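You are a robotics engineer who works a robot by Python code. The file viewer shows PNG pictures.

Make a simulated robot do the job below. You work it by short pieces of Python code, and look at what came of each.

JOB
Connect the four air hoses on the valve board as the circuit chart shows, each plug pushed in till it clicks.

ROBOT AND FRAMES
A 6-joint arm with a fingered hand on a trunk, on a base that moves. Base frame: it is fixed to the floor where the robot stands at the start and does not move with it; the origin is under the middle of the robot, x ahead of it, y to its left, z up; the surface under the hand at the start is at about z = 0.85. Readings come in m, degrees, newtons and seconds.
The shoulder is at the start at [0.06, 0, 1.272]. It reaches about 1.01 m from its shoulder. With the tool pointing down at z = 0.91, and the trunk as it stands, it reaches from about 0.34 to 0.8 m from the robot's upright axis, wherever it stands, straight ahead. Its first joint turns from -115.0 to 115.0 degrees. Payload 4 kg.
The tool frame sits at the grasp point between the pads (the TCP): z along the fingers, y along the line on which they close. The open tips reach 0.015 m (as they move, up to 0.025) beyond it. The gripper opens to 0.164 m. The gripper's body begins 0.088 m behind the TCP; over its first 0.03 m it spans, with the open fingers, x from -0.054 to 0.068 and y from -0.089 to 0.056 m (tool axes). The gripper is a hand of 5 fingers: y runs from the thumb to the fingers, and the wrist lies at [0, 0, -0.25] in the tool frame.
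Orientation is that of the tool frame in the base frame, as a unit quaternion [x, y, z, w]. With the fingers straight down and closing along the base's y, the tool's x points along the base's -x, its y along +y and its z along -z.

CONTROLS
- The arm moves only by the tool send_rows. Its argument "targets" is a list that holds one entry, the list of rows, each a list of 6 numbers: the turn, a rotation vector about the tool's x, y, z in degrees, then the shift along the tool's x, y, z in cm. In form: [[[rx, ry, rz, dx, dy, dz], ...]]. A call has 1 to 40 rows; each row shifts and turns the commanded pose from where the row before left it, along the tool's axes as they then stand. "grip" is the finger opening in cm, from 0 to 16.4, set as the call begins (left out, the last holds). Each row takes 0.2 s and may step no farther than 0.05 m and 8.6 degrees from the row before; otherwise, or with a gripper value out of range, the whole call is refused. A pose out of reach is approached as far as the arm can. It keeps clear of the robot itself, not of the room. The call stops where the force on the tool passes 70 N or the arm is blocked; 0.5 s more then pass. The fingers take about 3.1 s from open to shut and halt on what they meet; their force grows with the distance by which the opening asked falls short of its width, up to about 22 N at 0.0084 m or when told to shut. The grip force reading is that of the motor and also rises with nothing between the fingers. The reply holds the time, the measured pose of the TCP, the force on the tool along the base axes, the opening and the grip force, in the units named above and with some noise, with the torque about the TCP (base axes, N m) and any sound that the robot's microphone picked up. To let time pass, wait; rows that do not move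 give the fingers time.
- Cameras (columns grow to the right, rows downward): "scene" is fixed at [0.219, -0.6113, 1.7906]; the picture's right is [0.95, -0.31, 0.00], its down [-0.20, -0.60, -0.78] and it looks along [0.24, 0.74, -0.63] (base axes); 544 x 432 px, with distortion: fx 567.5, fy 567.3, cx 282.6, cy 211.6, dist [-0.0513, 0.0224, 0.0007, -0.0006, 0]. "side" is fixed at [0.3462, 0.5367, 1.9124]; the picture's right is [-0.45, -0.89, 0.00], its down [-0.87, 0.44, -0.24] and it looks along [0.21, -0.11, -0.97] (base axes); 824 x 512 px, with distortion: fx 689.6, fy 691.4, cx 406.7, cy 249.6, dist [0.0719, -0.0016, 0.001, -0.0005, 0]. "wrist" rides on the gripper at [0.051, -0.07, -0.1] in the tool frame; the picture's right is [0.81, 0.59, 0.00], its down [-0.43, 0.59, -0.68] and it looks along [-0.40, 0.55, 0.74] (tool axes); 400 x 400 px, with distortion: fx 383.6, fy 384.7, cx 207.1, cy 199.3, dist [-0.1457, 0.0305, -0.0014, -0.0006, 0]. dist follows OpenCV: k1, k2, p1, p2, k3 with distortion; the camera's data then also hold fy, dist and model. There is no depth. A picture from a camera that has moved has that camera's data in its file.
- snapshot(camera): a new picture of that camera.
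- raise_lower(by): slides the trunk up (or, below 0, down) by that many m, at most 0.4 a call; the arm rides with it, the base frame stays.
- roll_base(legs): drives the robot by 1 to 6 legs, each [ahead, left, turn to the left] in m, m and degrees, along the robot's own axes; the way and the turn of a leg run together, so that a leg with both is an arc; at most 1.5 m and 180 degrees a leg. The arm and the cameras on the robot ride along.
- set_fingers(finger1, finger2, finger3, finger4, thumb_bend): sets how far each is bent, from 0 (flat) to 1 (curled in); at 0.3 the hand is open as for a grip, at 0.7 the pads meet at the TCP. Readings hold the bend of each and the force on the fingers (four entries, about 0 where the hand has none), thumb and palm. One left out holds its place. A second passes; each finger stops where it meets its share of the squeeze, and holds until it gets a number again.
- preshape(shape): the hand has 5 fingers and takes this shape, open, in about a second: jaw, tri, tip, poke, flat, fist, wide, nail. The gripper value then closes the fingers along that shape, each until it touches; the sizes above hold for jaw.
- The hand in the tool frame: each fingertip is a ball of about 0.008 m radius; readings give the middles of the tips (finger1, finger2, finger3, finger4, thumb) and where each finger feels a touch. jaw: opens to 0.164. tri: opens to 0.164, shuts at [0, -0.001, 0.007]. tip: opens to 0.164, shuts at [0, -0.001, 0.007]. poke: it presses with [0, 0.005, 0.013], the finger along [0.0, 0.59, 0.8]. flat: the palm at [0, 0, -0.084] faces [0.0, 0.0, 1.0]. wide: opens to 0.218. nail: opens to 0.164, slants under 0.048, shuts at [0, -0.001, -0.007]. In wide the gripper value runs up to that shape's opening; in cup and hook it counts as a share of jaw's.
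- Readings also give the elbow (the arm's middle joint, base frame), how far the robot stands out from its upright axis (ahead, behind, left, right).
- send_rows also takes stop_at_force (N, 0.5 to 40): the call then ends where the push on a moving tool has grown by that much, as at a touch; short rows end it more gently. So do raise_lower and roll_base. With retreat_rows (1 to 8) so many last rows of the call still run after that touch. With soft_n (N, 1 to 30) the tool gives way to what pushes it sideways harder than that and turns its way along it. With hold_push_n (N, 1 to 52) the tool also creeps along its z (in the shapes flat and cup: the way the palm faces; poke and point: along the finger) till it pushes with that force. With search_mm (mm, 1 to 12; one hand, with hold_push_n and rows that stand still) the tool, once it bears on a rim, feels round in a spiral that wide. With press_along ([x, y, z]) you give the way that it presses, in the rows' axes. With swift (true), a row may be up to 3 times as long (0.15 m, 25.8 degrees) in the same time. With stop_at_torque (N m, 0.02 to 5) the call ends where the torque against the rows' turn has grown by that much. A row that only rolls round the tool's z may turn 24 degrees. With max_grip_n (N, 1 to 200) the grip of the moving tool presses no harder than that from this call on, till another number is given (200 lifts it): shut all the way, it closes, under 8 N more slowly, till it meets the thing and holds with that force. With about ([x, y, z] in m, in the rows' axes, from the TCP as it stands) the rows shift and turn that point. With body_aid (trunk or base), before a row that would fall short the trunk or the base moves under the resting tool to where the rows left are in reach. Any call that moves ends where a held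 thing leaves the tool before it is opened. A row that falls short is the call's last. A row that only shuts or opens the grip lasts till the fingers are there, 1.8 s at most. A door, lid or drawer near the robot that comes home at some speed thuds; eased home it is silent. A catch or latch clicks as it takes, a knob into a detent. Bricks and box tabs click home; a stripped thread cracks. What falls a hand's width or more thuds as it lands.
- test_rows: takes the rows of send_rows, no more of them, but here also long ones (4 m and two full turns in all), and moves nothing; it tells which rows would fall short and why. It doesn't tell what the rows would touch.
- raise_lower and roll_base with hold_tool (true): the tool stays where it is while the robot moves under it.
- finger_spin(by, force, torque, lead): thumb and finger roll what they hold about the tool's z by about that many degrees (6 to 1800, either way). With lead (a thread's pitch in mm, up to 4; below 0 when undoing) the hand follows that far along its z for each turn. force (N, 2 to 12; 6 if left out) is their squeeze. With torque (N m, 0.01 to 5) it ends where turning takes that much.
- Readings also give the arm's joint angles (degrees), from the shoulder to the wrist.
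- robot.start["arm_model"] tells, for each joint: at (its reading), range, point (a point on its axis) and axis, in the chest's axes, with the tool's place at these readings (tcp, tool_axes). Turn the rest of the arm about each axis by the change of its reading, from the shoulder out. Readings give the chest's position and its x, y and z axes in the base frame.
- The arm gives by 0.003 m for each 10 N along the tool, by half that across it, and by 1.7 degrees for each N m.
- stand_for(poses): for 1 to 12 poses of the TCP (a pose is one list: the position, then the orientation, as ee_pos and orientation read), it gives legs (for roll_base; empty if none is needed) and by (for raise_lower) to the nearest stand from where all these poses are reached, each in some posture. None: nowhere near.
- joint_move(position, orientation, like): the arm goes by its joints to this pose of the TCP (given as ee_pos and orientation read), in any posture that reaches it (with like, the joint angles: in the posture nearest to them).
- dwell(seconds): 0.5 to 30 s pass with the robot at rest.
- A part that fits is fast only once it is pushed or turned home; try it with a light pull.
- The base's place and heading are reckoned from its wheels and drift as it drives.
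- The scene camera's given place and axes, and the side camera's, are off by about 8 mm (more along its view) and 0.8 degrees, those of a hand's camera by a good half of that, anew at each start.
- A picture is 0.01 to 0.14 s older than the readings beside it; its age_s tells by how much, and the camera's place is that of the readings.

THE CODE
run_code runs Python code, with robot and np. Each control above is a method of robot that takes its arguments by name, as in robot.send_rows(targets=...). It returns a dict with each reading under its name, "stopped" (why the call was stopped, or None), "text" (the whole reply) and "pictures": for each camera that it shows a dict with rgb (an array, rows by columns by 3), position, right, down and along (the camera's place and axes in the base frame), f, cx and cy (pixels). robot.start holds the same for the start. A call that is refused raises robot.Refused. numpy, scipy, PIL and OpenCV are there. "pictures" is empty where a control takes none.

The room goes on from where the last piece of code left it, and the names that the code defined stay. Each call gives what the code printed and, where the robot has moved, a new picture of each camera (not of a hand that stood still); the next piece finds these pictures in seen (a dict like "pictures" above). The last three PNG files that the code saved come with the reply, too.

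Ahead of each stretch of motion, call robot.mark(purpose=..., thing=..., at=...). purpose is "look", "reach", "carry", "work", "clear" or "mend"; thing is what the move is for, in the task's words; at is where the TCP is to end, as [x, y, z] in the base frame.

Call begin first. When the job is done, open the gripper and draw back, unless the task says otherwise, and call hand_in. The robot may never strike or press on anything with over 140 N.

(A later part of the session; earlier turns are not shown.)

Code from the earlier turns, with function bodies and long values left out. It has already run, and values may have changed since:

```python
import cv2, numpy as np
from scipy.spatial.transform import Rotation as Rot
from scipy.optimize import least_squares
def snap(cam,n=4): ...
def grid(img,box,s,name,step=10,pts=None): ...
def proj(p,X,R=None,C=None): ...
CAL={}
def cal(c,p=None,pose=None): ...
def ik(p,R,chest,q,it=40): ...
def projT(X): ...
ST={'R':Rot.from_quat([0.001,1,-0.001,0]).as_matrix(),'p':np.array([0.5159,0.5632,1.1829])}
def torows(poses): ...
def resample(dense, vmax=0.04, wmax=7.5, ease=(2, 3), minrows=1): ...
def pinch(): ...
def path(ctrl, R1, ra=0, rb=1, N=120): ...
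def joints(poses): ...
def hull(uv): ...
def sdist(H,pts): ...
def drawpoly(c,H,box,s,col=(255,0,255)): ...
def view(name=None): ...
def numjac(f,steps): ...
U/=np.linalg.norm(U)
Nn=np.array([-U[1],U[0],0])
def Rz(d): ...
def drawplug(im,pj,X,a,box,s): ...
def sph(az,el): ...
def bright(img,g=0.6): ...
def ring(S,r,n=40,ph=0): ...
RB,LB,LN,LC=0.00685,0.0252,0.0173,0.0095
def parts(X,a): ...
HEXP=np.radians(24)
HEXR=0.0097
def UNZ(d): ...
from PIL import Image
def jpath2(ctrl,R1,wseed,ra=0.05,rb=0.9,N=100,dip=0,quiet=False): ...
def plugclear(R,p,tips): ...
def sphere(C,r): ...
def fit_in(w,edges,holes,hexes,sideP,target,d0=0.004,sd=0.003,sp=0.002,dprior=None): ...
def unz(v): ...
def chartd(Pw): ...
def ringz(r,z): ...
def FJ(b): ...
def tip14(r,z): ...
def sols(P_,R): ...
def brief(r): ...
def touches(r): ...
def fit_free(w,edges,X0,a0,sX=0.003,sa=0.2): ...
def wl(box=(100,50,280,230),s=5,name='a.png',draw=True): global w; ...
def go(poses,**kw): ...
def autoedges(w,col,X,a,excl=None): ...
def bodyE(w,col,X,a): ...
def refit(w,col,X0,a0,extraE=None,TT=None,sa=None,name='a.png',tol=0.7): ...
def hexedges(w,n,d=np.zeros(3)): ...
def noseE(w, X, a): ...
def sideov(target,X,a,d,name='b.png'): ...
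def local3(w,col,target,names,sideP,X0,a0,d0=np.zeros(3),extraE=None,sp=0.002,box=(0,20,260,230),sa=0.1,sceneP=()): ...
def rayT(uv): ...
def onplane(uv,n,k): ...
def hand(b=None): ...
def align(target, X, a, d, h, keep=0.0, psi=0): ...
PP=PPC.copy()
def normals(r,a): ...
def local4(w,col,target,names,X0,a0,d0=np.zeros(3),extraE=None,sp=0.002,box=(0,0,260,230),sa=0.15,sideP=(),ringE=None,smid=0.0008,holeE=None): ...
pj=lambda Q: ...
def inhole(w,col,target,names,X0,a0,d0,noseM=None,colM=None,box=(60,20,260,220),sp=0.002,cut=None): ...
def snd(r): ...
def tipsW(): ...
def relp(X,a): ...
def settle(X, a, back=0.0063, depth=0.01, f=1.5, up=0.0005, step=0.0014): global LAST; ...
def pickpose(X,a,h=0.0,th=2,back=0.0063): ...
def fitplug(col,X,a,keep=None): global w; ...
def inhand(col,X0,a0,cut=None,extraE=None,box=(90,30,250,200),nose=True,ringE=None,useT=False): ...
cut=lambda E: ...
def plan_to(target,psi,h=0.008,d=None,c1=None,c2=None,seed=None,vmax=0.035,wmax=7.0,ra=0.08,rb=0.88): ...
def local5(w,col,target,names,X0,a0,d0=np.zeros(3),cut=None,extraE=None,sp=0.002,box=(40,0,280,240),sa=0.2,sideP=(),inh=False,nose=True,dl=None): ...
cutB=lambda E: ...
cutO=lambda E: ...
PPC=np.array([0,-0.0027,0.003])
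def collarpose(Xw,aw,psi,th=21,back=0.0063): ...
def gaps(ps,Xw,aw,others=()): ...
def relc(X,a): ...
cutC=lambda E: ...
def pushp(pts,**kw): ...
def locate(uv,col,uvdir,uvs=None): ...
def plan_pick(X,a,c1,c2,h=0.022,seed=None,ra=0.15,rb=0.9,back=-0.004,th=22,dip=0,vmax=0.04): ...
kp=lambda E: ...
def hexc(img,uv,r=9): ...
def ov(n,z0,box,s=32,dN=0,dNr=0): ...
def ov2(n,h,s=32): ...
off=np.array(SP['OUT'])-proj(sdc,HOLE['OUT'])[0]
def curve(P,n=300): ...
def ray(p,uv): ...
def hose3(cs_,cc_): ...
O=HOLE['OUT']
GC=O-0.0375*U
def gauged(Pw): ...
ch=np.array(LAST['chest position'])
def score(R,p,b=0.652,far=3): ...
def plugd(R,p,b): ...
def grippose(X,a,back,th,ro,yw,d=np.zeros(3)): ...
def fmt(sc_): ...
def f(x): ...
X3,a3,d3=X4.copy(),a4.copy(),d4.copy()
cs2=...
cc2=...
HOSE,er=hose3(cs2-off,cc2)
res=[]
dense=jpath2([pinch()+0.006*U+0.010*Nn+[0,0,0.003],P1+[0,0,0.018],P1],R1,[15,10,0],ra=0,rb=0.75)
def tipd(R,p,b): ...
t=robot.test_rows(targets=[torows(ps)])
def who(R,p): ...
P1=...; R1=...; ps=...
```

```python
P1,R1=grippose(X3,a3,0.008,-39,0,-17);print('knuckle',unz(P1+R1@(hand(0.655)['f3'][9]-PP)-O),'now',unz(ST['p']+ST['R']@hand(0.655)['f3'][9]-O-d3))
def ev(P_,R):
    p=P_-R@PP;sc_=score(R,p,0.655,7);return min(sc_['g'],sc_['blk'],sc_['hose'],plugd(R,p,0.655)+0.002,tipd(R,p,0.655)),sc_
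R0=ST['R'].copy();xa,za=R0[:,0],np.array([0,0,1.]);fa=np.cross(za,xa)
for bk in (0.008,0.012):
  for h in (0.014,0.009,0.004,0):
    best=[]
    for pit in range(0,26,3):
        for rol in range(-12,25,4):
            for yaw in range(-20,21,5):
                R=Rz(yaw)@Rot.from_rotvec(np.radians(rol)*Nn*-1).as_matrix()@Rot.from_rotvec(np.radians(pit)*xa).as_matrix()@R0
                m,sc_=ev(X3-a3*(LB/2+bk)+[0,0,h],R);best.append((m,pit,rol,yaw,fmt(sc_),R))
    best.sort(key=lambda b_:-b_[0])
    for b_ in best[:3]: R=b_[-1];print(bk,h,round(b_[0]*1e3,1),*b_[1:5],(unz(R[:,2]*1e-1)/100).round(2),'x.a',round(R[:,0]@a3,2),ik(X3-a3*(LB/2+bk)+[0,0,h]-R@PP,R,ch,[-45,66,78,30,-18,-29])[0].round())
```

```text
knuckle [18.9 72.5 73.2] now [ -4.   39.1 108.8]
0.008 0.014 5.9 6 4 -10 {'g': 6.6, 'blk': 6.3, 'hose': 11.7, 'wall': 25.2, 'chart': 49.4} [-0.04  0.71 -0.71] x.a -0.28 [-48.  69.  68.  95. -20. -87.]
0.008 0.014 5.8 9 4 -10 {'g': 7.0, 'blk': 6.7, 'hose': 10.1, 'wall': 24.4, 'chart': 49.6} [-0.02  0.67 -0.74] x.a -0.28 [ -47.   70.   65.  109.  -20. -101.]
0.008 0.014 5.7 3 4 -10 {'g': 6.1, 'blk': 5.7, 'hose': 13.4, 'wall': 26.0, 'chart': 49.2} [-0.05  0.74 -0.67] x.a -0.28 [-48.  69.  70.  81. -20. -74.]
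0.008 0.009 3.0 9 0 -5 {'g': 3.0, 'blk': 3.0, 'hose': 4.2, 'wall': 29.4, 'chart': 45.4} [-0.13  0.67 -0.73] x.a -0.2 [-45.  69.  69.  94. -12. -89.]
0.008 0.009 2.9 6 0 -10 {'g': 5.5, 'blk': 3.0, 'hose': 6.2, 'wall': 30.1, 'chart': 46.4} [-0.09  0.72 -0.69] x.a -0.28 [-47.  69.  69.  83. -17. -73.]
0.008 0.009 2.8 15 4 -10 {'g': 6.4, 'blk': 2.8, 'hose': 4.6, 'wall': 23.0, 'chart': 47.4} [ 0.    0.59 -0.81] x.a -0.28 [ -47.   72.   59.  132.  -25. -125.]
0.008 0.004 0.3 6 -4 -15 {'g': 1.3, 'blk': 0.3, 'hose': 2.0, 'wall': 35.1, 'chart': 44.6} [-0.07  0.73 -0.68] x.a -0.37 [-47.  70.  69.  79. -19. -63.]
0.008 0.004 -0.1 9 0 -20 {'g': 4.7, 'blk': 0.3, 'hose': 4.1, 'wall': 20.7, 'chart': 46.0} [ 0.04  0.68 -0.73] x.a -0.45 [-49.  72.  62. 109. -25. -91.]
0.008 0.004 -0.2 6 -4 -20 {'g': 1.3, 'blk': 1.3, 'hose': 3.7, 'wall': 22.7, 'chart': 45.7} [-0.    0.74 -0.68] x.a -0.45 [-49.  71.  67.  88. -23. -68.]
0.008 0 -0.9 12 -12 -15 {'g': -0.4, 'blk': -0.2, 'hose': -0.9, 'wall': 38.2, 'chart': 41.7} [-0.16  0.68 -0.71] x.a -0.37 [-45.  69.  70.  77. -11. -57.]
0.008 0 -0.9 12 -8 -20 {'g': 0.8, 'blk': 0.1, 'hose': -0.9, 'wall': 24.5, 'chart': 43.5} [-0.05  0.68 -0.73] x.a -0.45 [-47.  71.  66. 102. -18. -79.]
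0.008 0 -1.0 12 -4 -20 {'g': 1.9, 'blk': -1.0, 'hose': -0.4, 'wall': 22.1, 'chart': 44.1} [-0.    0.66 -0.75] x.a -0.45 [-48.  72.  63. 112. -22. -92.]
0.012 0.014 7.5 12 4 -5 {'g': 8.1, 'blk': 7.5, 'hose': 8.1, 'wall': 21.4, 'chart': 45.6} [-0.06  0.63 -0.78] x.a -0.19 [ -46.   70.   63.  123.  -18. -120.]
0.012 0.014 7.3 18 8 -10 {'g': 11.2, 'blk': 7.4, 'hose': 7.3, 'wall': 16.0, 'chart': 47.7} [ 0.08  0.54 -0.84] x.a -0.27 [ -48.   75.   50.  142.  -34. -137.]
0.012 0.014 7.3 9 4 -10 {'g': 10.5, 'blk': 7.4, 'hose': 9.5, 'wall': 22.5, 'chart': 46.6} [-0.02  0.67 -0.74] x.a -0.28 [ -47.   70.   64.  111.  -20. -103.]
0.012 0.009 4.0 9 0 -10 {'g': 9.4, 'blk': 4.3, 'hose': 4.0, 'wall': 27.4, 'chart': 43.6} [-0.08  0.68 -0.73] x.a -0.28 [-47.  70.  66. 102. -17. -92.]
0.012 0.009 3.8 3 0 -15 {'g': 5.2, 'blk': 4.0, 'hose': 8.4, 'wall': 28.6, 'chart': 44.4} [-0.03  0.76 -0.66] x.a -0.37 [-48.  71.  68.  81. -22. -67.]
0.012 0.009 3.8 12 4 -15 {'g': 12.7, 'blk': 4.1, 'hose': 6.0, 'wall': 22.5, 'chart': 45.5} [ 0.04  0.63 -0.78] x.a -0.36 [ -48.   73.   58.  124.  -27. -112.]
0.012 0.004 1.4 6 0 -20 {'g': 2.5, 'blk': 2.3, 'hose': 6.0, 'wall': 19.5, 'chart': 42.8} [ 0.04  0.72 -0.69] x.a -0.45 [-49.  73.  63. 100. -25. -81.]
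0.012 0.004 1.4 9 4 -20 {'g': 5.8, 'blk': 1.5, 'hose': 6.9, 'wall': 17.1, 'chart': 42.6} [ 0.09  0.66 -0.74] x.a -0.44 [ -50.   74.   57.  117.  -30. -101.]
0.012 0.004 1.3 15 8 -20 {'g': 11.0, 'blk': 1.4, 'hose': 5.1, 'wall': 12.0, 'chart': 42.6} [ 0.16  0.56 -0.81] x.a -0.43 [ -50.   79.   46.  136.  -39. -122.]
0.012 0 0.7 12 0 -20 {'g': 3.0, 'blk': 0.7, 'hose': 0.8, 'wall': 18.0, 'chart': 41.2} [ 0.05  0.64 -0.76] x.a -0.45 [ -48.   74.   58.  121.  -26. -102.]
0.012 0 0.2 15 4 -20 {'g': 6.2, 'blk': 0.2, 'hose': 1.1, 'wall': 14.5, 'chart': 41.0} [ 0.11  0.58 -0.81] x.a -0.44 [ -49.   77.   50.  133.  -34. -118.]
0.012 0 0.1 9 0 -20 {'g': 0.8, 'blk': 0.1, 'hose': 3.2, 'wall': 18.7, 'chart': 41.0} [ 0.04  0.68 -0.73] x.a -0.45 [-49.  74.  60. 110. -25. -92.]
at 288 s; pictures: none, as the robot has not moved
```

```python
def Rof(pit,rol,yaw): return Rz(yaw)@Rot.from_rotvec(np.radians(rol)*Nn*-1).as_matrix()@Rot.from_rotvec(np.radians(pit)*xa).as_matrix()@R0
for o in ((11,-6,-15),(10,-4,-13),(12,-7,-12),(9,-5,-12)):
    R1=Rof(*o);P1=X3-a3*(LB/2+0.010)+d3+[0,0,0.0008];print(o,'x.a',round(R1[:,0]@a3,2),'x',unz(R1[:,0]*1e-1)/100)
    ps=resample(path([pinch()+0.006*U+0.010*Nn+[0,0,-0.001],P1+[0,0,0.014],P1],R1,ra=0.0,rb=0.85),vmax=0.008,wmax=4,ease=(1,2))
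    for (R_,p_),q in zip(ps,joints(ps)): sc_=fmt(score(R_,p_-d3,0.655,7));print(unz(p_+R_@PP-O-d3),sc_['g'],sc_['blk'],sc_['wall'],who(R_,p_-d3),round(plugd(R_,p_-d3,0.655)*1e3,1),round(tipd(R_,p_-d3,0.655)*1e3,1),q.round())
```

```text
(11, -6, -15) x.a -0.37 x [-0.992 -0.123  0.001]
[-35.2  28.9  26. ] 4.5 11.9 29.9 {'f2': 62.6, 'f3': 20.1, 'f4': 24.4} 10.3 3.7 [-45.  66.  77.  35. -17. -33.]
[-33.2  33.5  24.7] 5.8 11.7 32.0 {'f2': 57.2, 'f3': 13.6, 'f4': 22.6} 11.3 4.0 [-45.  66.  75.  49. -15. -43.]
[-32.1  37.1  22.4] 7.4 10.7 33.5 {'f2': 51.6, 'f3': 7.9, 'f4': 21.2} 11.0 3.8 [-46.  67.  73.  65. -14. -56.]
[-31.6  39.9  18.9] 9.0 8.9 34.6 {'f2': 45.4, 'f3': 2.7, 'f4': 20.2} 9.5 2.8 [-46.  68.  70.  82. -14. -70.]
[-31.6  41.6  14. ] 8.3 5.9 35.7 {'f2': 38.8, 'f3': -2.3, 'f4': 20.2} 7.2 1.4 [-46.  69.  67.  98. -15. -82.]
[-31.6  42.2   9.3] 4.0 2.1 35.2 {'f2': 34.7, 'f3': -3.3, 'f4': 21.1} 5.8 1.1 [-46.  70.  66. 101. -16. -84.]
[-31.6  42.3   6.7] 1.4 -0.2 35.2 {'f2': 32.8, 'f3': -2.4, 'f4': 21.8} 3.8 1.4 [-46.  71.  66. 101. -16. -84.]
(10, -4, -13) x.a -0.34 x [-0.987 -0.158 -0.031]
[-35.2  29.   26. ] 4.4 11.8 29.7 {'f2': 62.6, 'f3': 20.3, 'f4': 24.3} 10.4 3.8 [-45.  66.  77.  35. -17. -33.]
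[-33.1  33.6  24.6] 5.5 11.4 31.4 {'f2': 57.2, 'f3': 14.3, 'f4': 22.5} 11.6 4.2 [-45.  66.  75.  49. -15. -44.]
[-32.   37.3  22.2] 6.7 10.2 32.3 {'f2': 51.6, 'f3': 8.9, 'f4': 20.9} 11.5 4.1 [-46.  67.  73.  65. -14. -57.]
[-31.6  40.   18.6] 8.0 7.9 32.9 {'f2': 45.5, 'f3': 4.3, 'f4': 19.9} 10.1 3.2 [-46.  68.  70.  82. -14. -71.]
[-31.6  41.7  13.6] 7.8 4.4 33.3 {'f2': 39.1, 'f3': -0.2, 'f4': 19.9} 7.9 1.8 [-46.  70.  67.  97. -15. -84.]
[-31.6  42.2   9.1] 3.6 0.5 33.4 {'f2': 35.4, 'f3': -1.7, 'f4': 20.6} 4.9 1.6 [-46.  70.  66.  99. -16. -85.]
[-31.6  42.3   6.7] 1.2 -1.7 33.4 {'f2': 33.7, 'f3': -1.4, 'f4': 21.3} 3.2 1.8 [-46.  71.  66.  99. -16. -85.]
(12, -7, -12) x.a -0.32 x [-0.984 -0.175  0.017]
[-35.2  29.   26. ] 4.5 11.9 30.1 {'f2': 62.6, 'f3': 19.9, 'f4': 24.3} 10.3 3.7 [-45.  66.  77.  34. -16. -32.]
[-33.1  33.6  24.7] 5.7 11.7 32.4 {'f2': 57.2, 'f3': 13.0, 'f4': 22.3} 11.4 4.0 [-45.  66.  75.  46. -14. -40.]
[-32.   37.2  22.3] 6.9 10.8 34.1 {'f2': 51.6, 'f3': 6.8, 'f4': 20.7} 11.2 3.8 [-45.  67.  73.  61. -12. -53.]
[-31.6  40.   18.7] 8.1 8.9 35.4 {'f2': 45.4, 'f3': 1.1, 'f4': 19.7} 9.9 2.9 [-45.  68.  70.  80. -11. -69.]
[-31.6  41.7  13.6] 8.5 5.8 36.6 {'f2': 38.9, 'f3': -4.5, 'f4': 19.7} 7.8 1.7 [-45.  69.  68.  99. -12. -85.]
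[-31.6  42.2   9.1] 4.3 2.0 36.8 {'f2': 35.0, 'f3': -5.2, 'f4': 20.6} 4.7 1.6 [-45.  70.  67. 102. -12. -87.]
[-31.6  42.3   6.7] 1.9 -0.2 36.8 {'f2': 33.3, 'f3': -4.1, 'f4': 21.3} 2.8 1.9 [-45.  70.  67. 101. -12. -87.]
(9, -5, -12) x.a -0.32 x [-0.985 -0.175 -0.015]
[-34.8  29.6  25.9] 4.5 11.9 30.2 {'f2': 62.0, 'f3': 19.5, 'f4': 24.0} 10.6 3.9 [-45.  66.  77.  35. -16. -33.]
[-32.6  35.   23.9] 5.8 11.1 32.5 {'f2': 55.5, 'f3': 12.1, 'f4': 21.7} 11.6 4.3 [-45.  67.  75.  49. -15. -44.]
[-31.7  39.   20.2] 7.2 9.1 33.8 {'f2': 48.6, 'f3': 5.7, 'f4': 20.0} 10.7 3.7 [-46.  68.  72.  67. -14. -57.]
[-31.6  41.5  14.5] 7.5 5.2 34.6 {'f2': 41.1, 'f3': -0.2, 'f4': 19.5} 7.7 2.2 [-46.  69.  69.  84. -14. -72.]
[-31.6  42.2   9.4] 2.8 0.8 34.9 {'f2': 36.5, 'f3': -1.8, 'f4': 20.3} 4.0 1.8 [-46.  70.  68.  89. -14. -75.]
[-31.6  42.3   6.7] 0.2 -1.7 34.8 {'f2': 34.6, 'f3': -1.4, 'f4': 21.1} 2.0 2.0 [-46.  70.  67.  88. -14. -74.]
at 288 s; pictures: none, as the robot has not moved
```

```python
R1=Rof(10.5,-6,-16);P1=X3-a3*(LB/2+0.0095)+d3+[0,0,0.0012]
ps=resample(path([pinch()+0.006*U+0.010*Nn+[0,0,-0.001],P1+[0,0,0.014],P1],R1,ra=0.0,rb=0.85),vmax=0.008,wmax=4,ease=(1,2))
robot.mark(purpose='mend',thing='collar of the second red plug',at=ps[-1][1].tolist())
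r=go(ps)
w=view();cw=cal('wrist',w,(w['est'][0],ST['p']));box=(40,40,300,260)
im=grid(bright(w['rgb'],0.6),box,4,None,10);drawplug(im,lambda Q:proj(cw,Q+d3),X3,a3,box,4)
drawpoly(im,hull(proj(cw,ring(O+d3,HEXR,6,HEXP))),box,4,(0,255,0));drawpoly(im,hull(proj(cw,ring(GC+[0,0,0.0111]+d3,0.0167,32,0))),box,4,(0,255,0))
Image.fromarray(im).save('a.png')
```

```text
{'t': 290.3, 'ee_pos': [0.7161, 0.7678, 0.9053], 'ft_force': [0.9, -0.2, 0.5], 'ft_torque': [-0.04, 0.0, -0.02], 'grasp_force': 0.2, 'finger forces': [0.0, 0.1, 0.1, 0.1, 0.0, 0.0], 'joint angles': [-46.8, 69.9, 0.0, 66.8, 97.0, -16.7, -79.3]}
  bend [0.65, 0.76, 0.75, 0.65, 1.0] tips [0.0172, -0.0057, 0.0064] [-0.0175, -0.0062, 0.0072] []
read-cmd mm [-0.7 -0.4 -0.6] deg [-0.14 -0.01 -0.05]
at 290 s; pictures: scene, wrist, side, a.png
```

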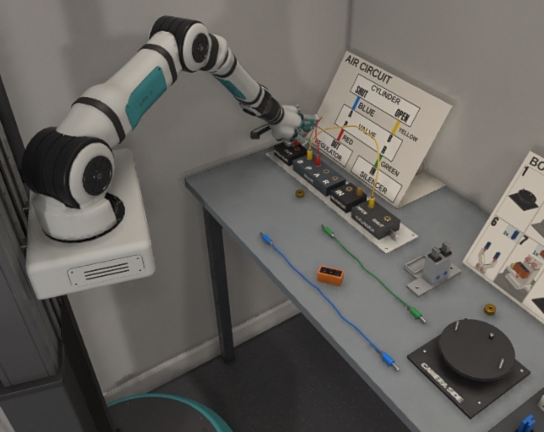

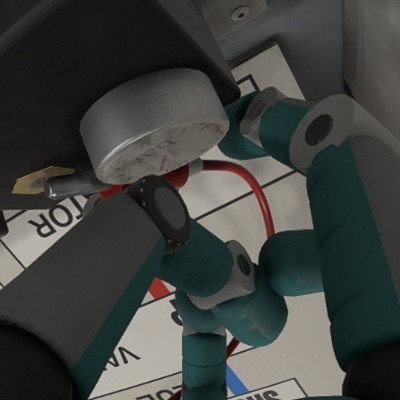

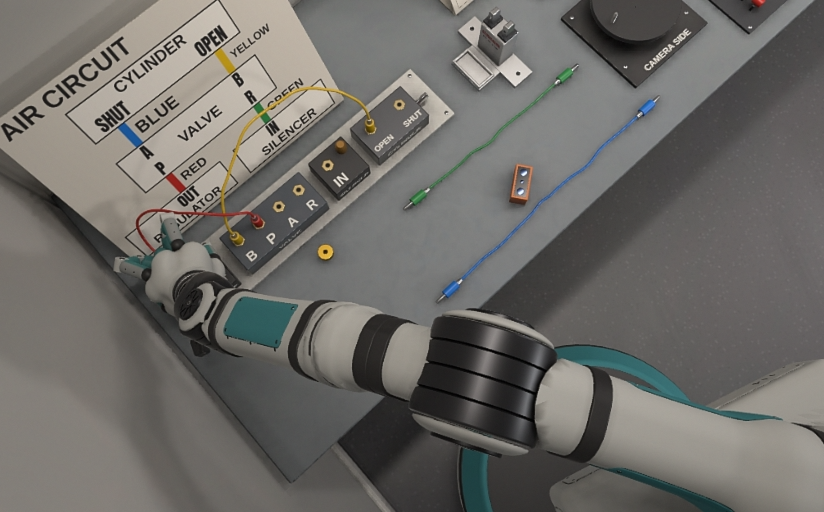

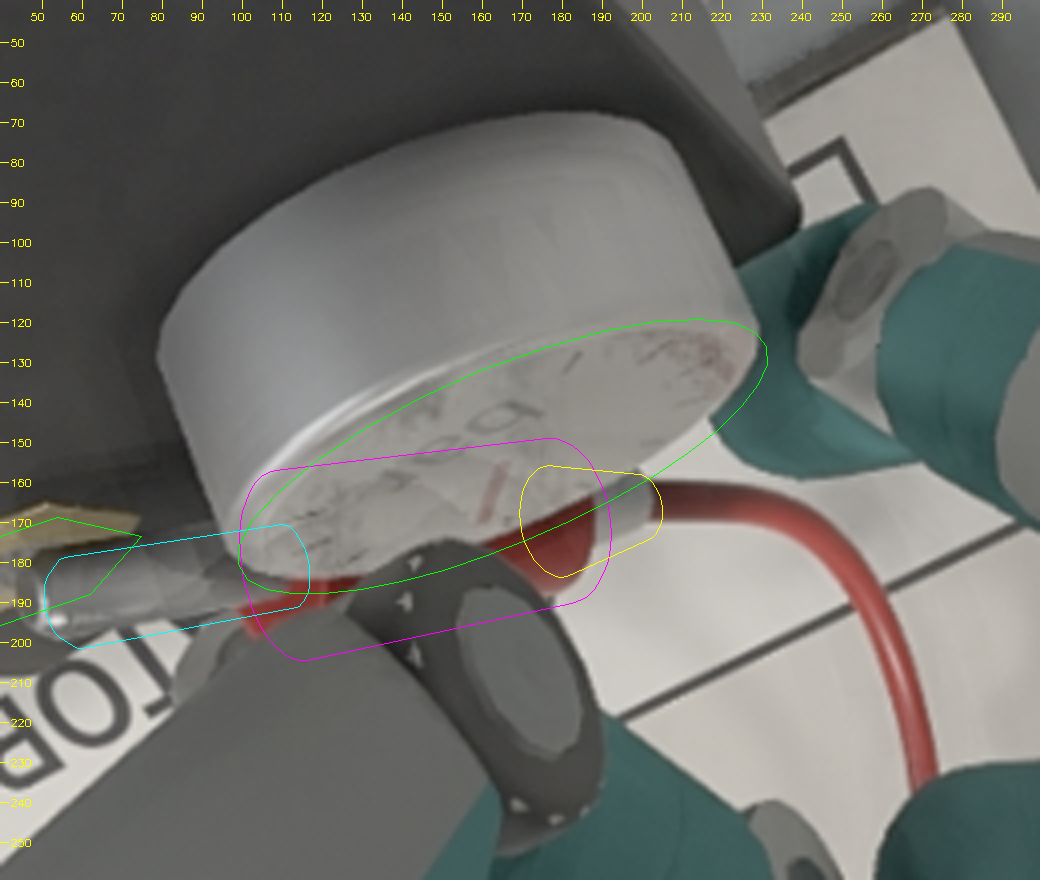

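```python
print(projT(PPC[None]))
r=robot.set_fingers(finger1=0.8,finger4=0.8);LAST=r;brief(r)
aT_=ST['R'].T@a3;normals(r,aT_)
w=view();cw=cal('wrist',w,(w['est'][0],ST['p']))
im=grid(bright(w['rgb'],0.6),box,4,None,10);Image.fromarray(im).save('a.png')
```

```text
[[200.517  169.4326]]
{'t': 291.6, 'ee_pos': [0.7161, 0.7677, 0.9054], 'ft_force': [-0.3, -0.7, -0.2], 'mean force': [0.03, -0.02, -0.09], 'ft_torque': [-0.02, -0.06, 0.02], 'grasp_force': 0.3, 'finger forces': [0.0, 0.1, 0.0, 0.7, 0.1, 0.1], 'joint angles': [-46.8, 69.9, 0.0, 66.9, 97.0, -16.6, -79.3]}
  bend [0.72, 0.76, 0.75, 0.71, 1.0] tips [0.0084, -0.0018, 0.0022] [-0.0084, -0.0021, 0.0021] [('touch', [None, None, None, [-0.0034, -0.0053, 0.0], None])]
  f4 force 0.7 touch-tip (a,b,c) mm [ 1.5 -1.5 -5.9]
at 292 s; pictures: scene, wrist, side, a.png
```

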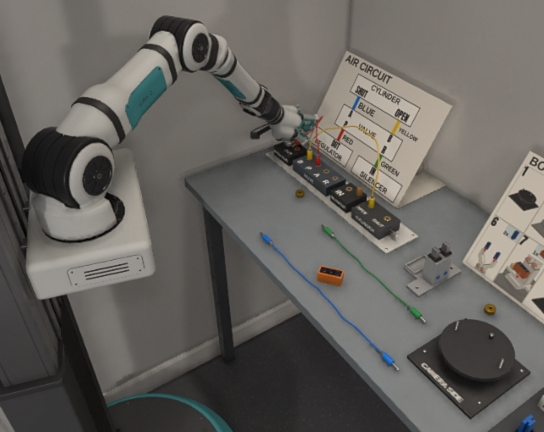

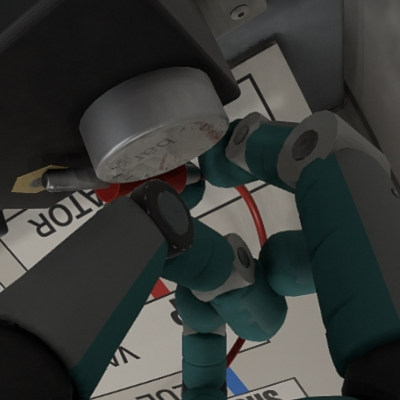

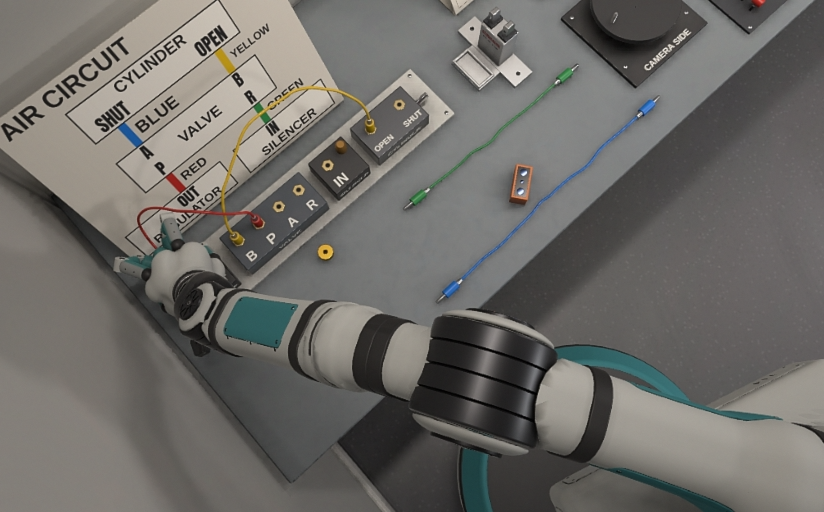

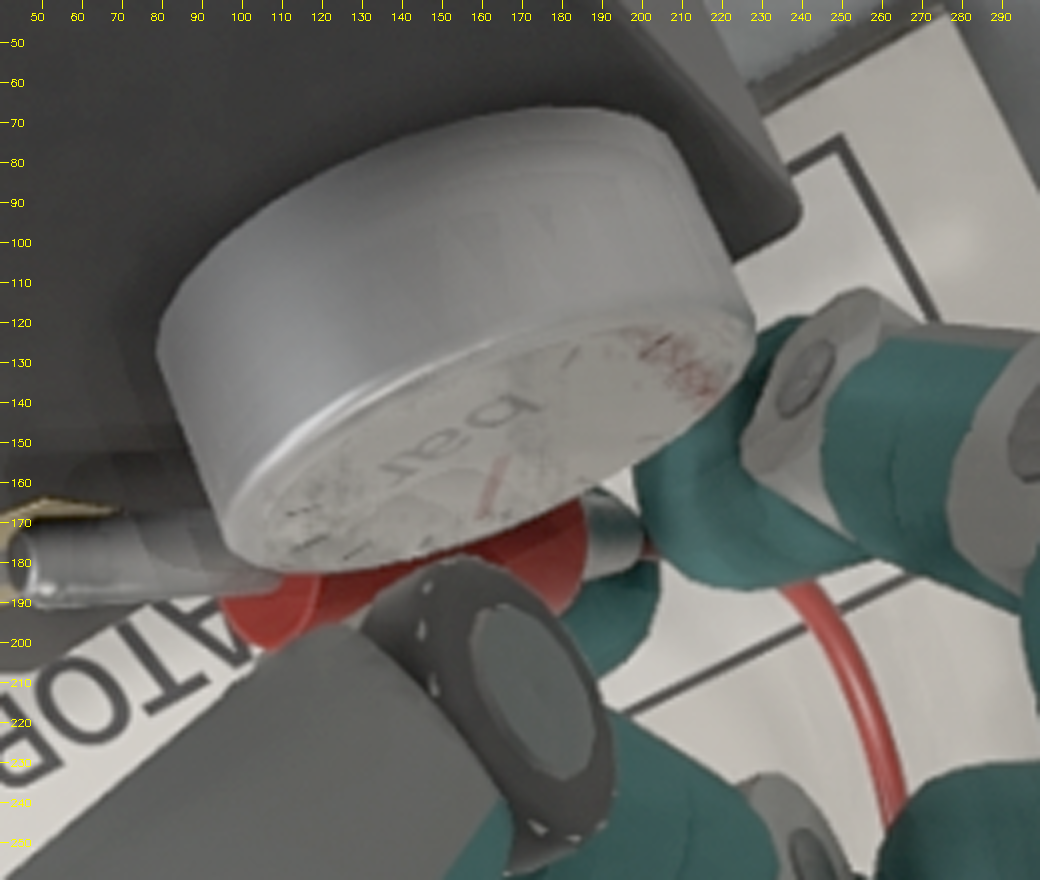

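```python
w=view();cw=cal('wrist',w,(w['est'][0],ST['p']));print(w['r']['text'] if 'r' in w else '')
grid(bright(w['rgb'],0.55),(150,130,290,250),9,'b.png',5)
grid(bright(w['rgb'],0.55),(20,150,140,220),10,'c.png',5)
rr=robot.snapshot(camera='wrist');print(rr['text'][:900])
```

```text
taken
at 292 s; pictures: b.png, c.png
```

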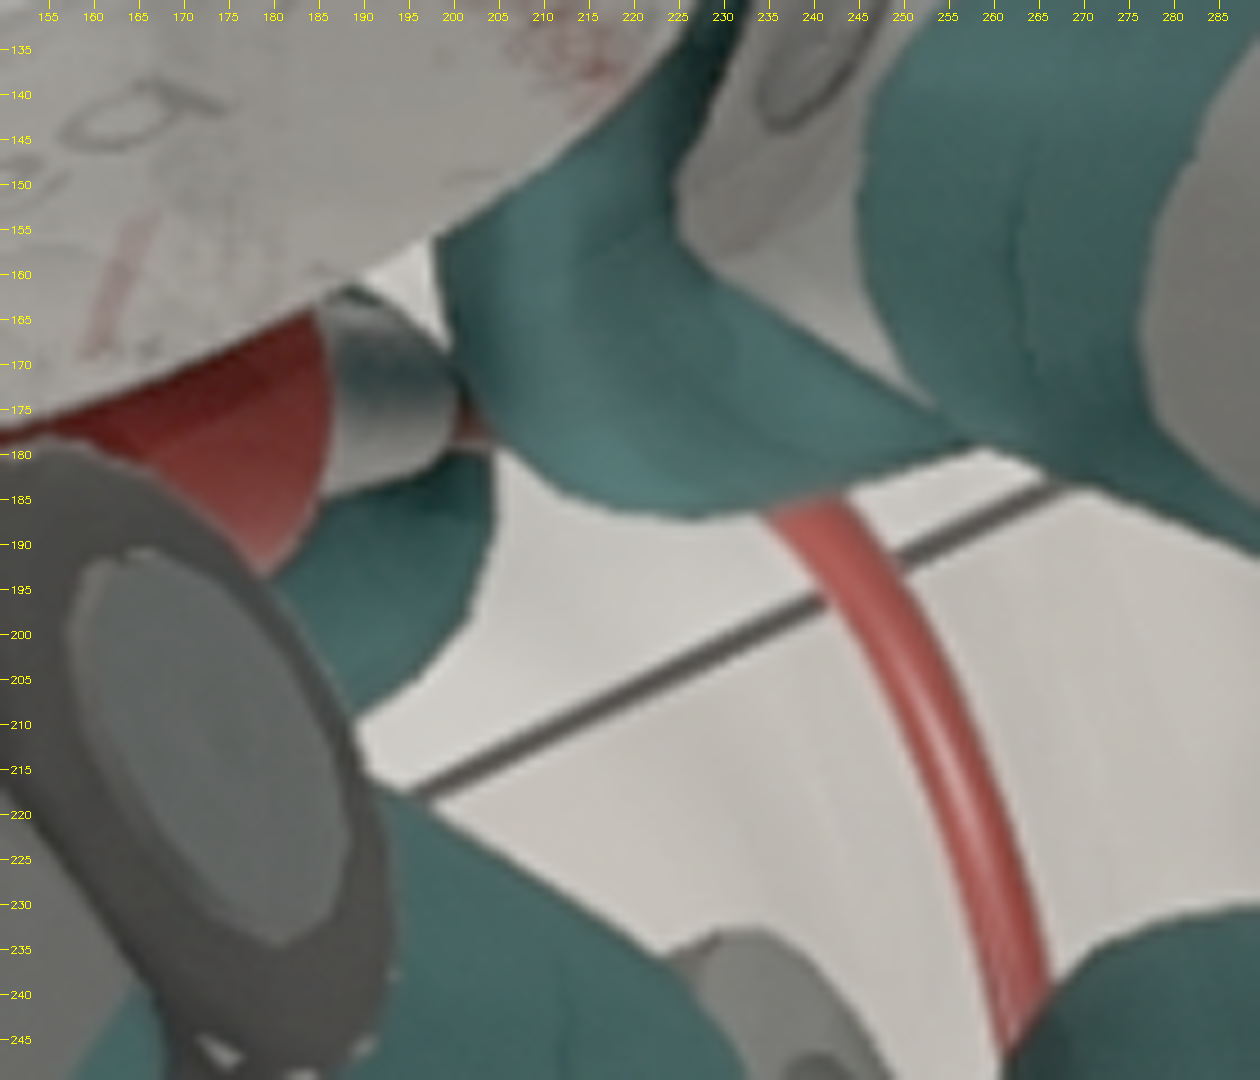

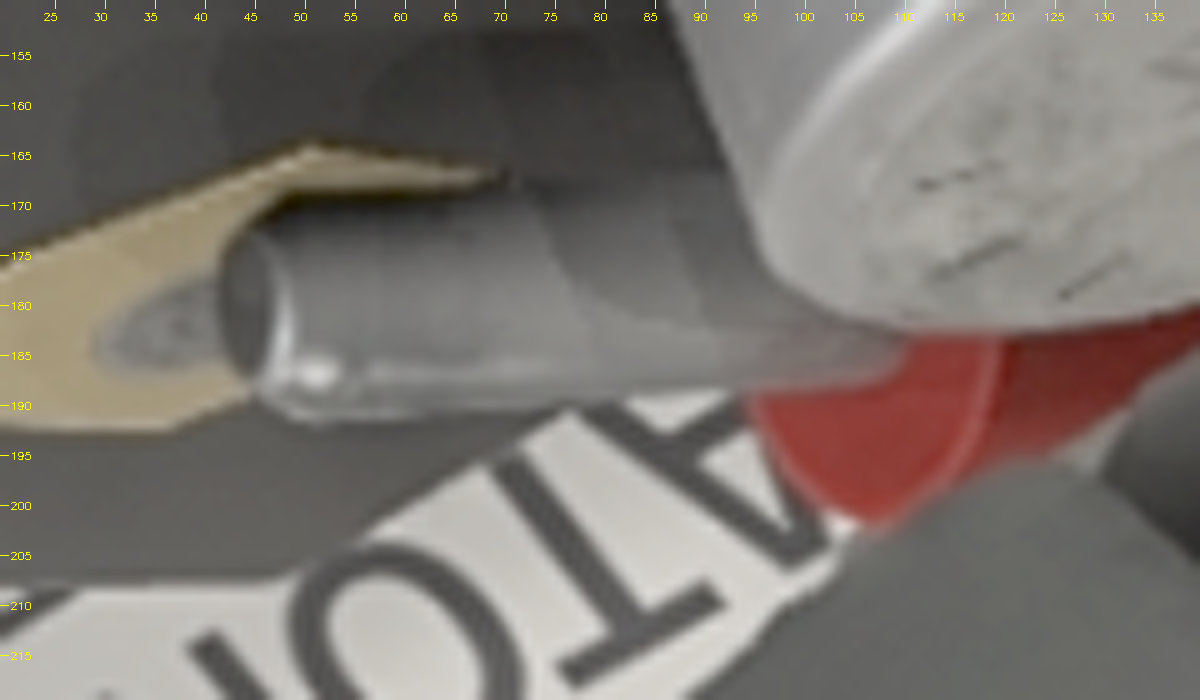

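```python
EB=np.array([(94.5,189),(98,197),(105,202),(118,196.5)[:0] or (112,201.5),(179,193.5),(185,185),(186.3,176),(185,165)],float)
EN=np.array([(41.5,179),(43,173),(48,169),(60,168.3),(52,191.5),(46,189.5),(70,190.3),(90,188.7)],float)
EC=np.array([(190,163.5),(197,167),(200.3,174),(198,181.5),(190,183.8)],float)
def f(x):
    X=x[:3];a=sph(x[3],x[4]);P_=parts(X,a)
    r=[(sdist(hull(projT(P_['body'])),EB)-0.2)/0.7,sdist(hull(projT(P_['nose'])),EN)/0.7,sdist(hull(projT(P_['collar'])),EC)/0.7]
    r.append((projT((X+a*(LB/2+LN))[None])[0]-[44.5,180.5])/1.0)
    r.append([((ST['p']+ST['R']@X-X3-d3)@Nn)/0.003])
    return np.concatenate(r)
X0=ST['R'].T@(X3+d3-ST['p']);a0=ST['R'].T@a3;stp=[1e-4]*3+[3e-3]*2
s=least_squares(f,np.r_[X0,np.arctan2(a0[1],a0[0]),np.arcsin(a0[2])],x_scale=np.array(stp)*10,loss='soft_l1',jac=numjac(f,stp));x=s.x;print(s.fun.round(1))
X=x[:3];a=sph(x[3],x[4]);print('X0',X0.round(4),a0.round(2),'X',X.round(4),a.round(2),np.degrees(x[3:5]).round(1))
print('rear',((X-a*LB/2)*1e3).round(1),'collar end',((X-a*(LB/2+LC))*1e3).round(1),'LC',LC)
for t_ in np.array(LAST['fingertips'])[[0,3]]: m=t_-X;print('behind ledge',round((-m@a-LB/2)*1e3,1),'radial',(np.linalg.norm(m-a*(m@a))*1e3).round(1),((m-a*(m@a))*1e3).round(1))
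Xw=ST['p']+ST['R']@X-d3;aw=ST['R']@a;print('centre',unz(Xw-O),'dir',unz(aw*0.1)/100,'tip',unz(Xw+aw*(LB/2+LN)-O))
im=grid(bright(w['rgb'],0.6),box,4,None,10);drawplug(im,projT,X,a,box,4)
for t_ in np.array(LAST['fingertips'])[[0,3]]: c_=projT(t_[None])[0];cv2.circle(im,tuple(np.round((c_-box[:2]+0.5)*4).astype(int).tolist()),int(4*384*0.008/np.linalg.norm(t_-CAL['Cm'])),(0,255,0),1)
Image.fromarray(im).save('a.png')
```

```text
[-0.4 -0.7 -0.7 -0.6  0.4 -0.   0.2 -0.5  0.   0.2  0.5 -0.   0.3  0.5  0.3  0.8 -1.2  0.7 -0.2 -0.8  0.3 -0.1 -0.  -0.5]
X0 [-0.0086 -0.0185 -0.0099] [-0.39 -0.68 -0.62] X [-0.0098 -0.0198 -0.0109] [-0.35 -0.75 -0.56] [-114.7  -34.3]
rear [ -5.4 -10.4  -3.8] collar end [-2.1 -3.3  1.5] LC 0.0095
behind ledge 14.6 radial 9.4 [ 8.8 -2.4 -2.2]
behind ledge 8.5 radial 6.3 [-5.9  1.9  1.1]
centre [-19.3  21.    5.4] dir [ 0.442 -0.89  -0.11 ] tip [-6.1 -5.6  2.1]
at 292 s; pictures: a.png
```

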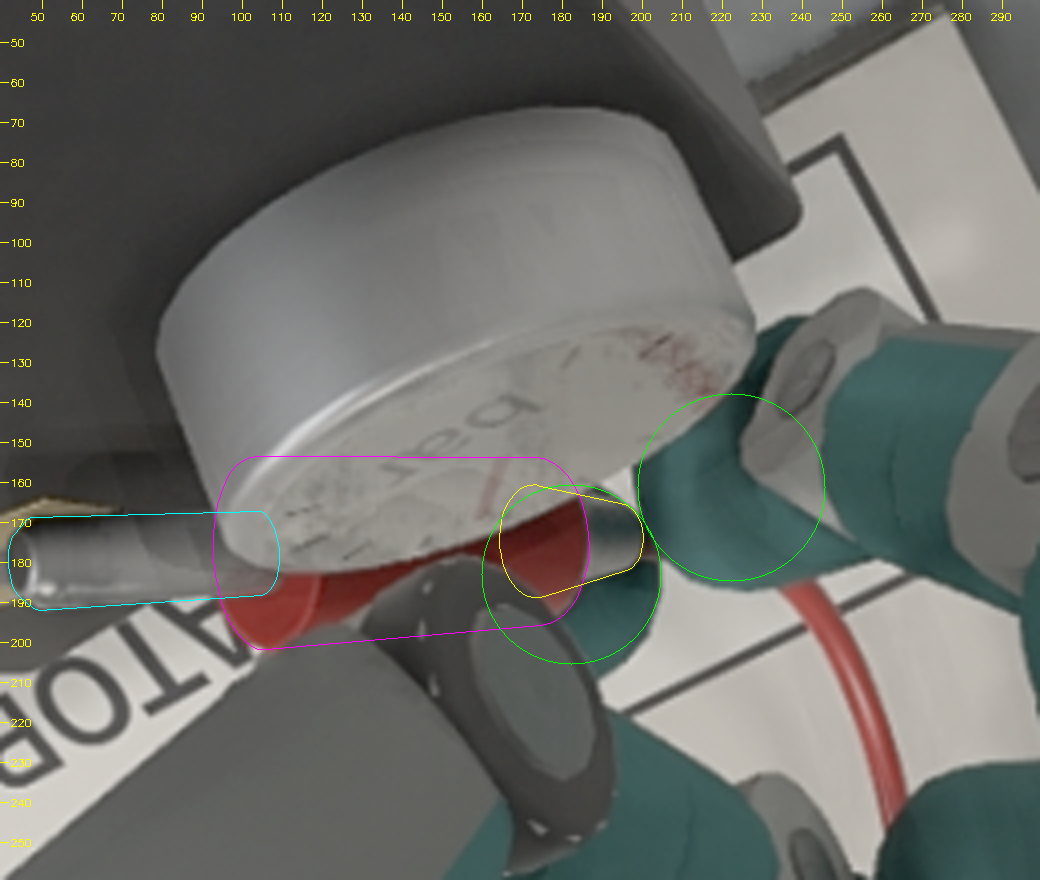

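```python
r=robot.set_fingers(finger1=0.735,finger4=0.73);LAST=r;brief(r);normals(r,a)
wl(box=(20,110,290,260),s=4,draw=False)
```

```text
{'t': 293.0, 'ee_pos': [0.7161, 0.7677, 0.9055], 'ft_force': [0.4, -0.7, 0.3], 'mean force': [0.03, -0.37, 0.2], 'ft_torque': [0.02, 0.0, 0.02], 'grasp_force': 0.3, 'finger forces': [0.2, 0.0, 0.0, 0.9, 0.1, 0.0], 'joint angles': [-46.8, 69.9, 0.0, 66.9, 97.0, -16.6, -79.3]}
  bend [0.7, 0.76, 0.75, 0.7, 1.0] tips [0.0072, -0.0022, 0.0063] [-0.0082, -0.0018, 0.0062] [('touch', [None, None, None, [-0.0036, -0.0055, 0.0056], None])]
  f4 force 0.9 touch-tip (a,b,c) mm [ 1.5  0.3 -5.7]
at 293 s; pictures: scene, wrist, side, a.png
```

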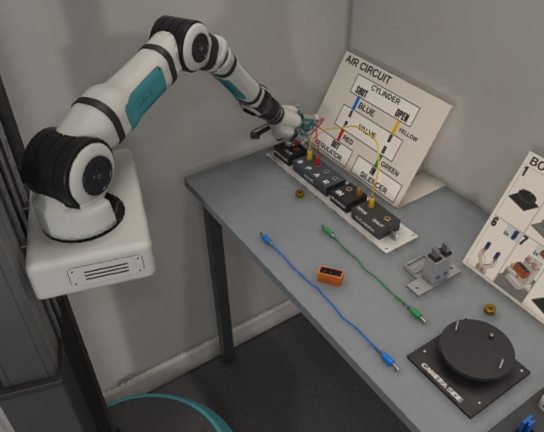

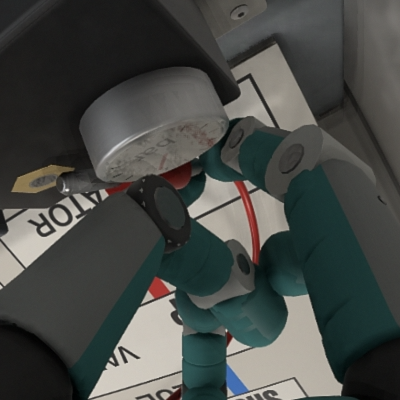

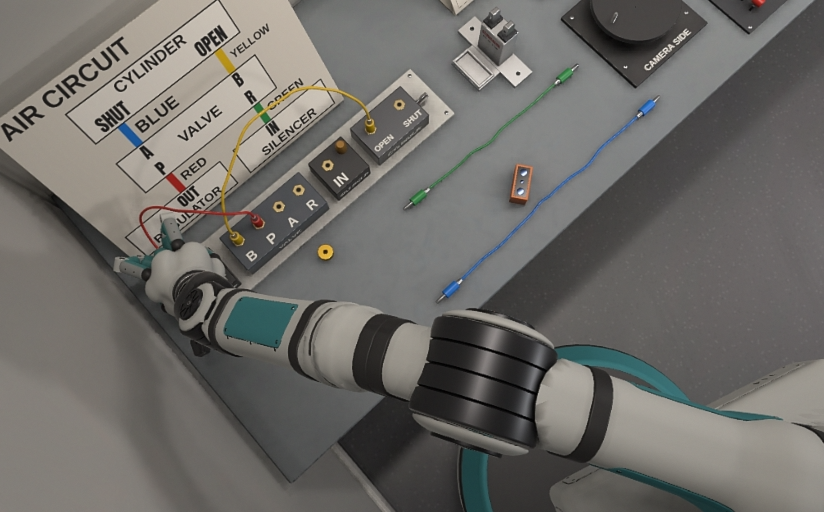

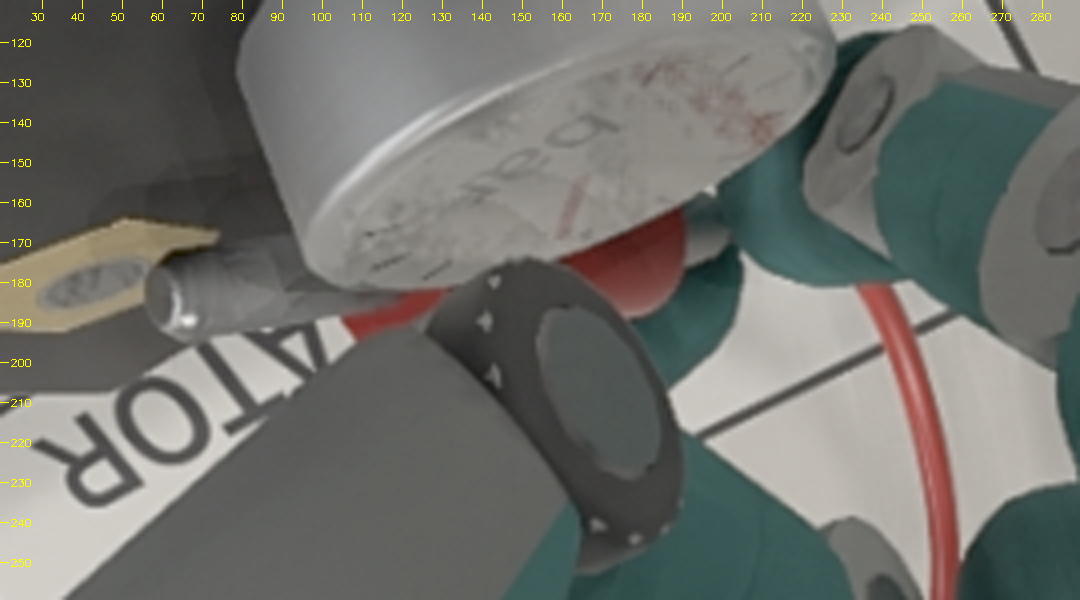

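```python
robot.mark(purpose='mend',thing='second red plug, lifted off the block',at=(ST['p']+0.018*U+[0,0,0.02]).tolist())
r=pushp([(1,-0.5,1.5),(4,-1.5,5),(9,-3,10),(14,-4,15),(18,-4,19)])
w=view();sv=snap('side',6);grid(bright(w['rgb'],0.6),(20,60,300,280),4,'a.png',10);grid(bright(sv['rgb'],0.7),(110,190,280,340),6,'b.png',10);
```

```text
{'t': 294.8, 'ee_pos': [0.7169, 0.7515, 0.924], 'ft_force': [0.6, -0.3, -0.1], 'mean force': [-0.49, 0.1, -0.27], 'ft_torque': [0.01, 0.01, 0.02], 'grasp_force': 0.8, 'finger forces': [0.8, 0.1, 0.0, 0.6, 0.0, 0.0], 'joint angles': [-45.7, 65.9, 0.0, 71.9, 92.7, -15.8, -75.7]}
  bend [0.7, 0.76, 0.75, 0.7, 1.0] tips [0.0072, -0.0022, 0.0063] [-0.0078, -0.003, 0.006] [('touch', [[0.0023, -0.0056, 0.0052], None, None, [-0.004, -0.0062, 0.0053], None])]
read-cmd mm [-1.1  1.7 -0.9] deg [-0.14 -0.19  0.03]
F (U,N,z) [-0.2 -0.4 -0.3] []
  f1 force 0.8 touch-tip (a,b,c) mm [ 2.6 -2.2  5. ]
  f4 force 0.6 touch-tip (a,b,c) mm [ 2.9 -1.9 -3.7]
at 295 s; pictures: scene, wrist, side, a.png, b.png
```

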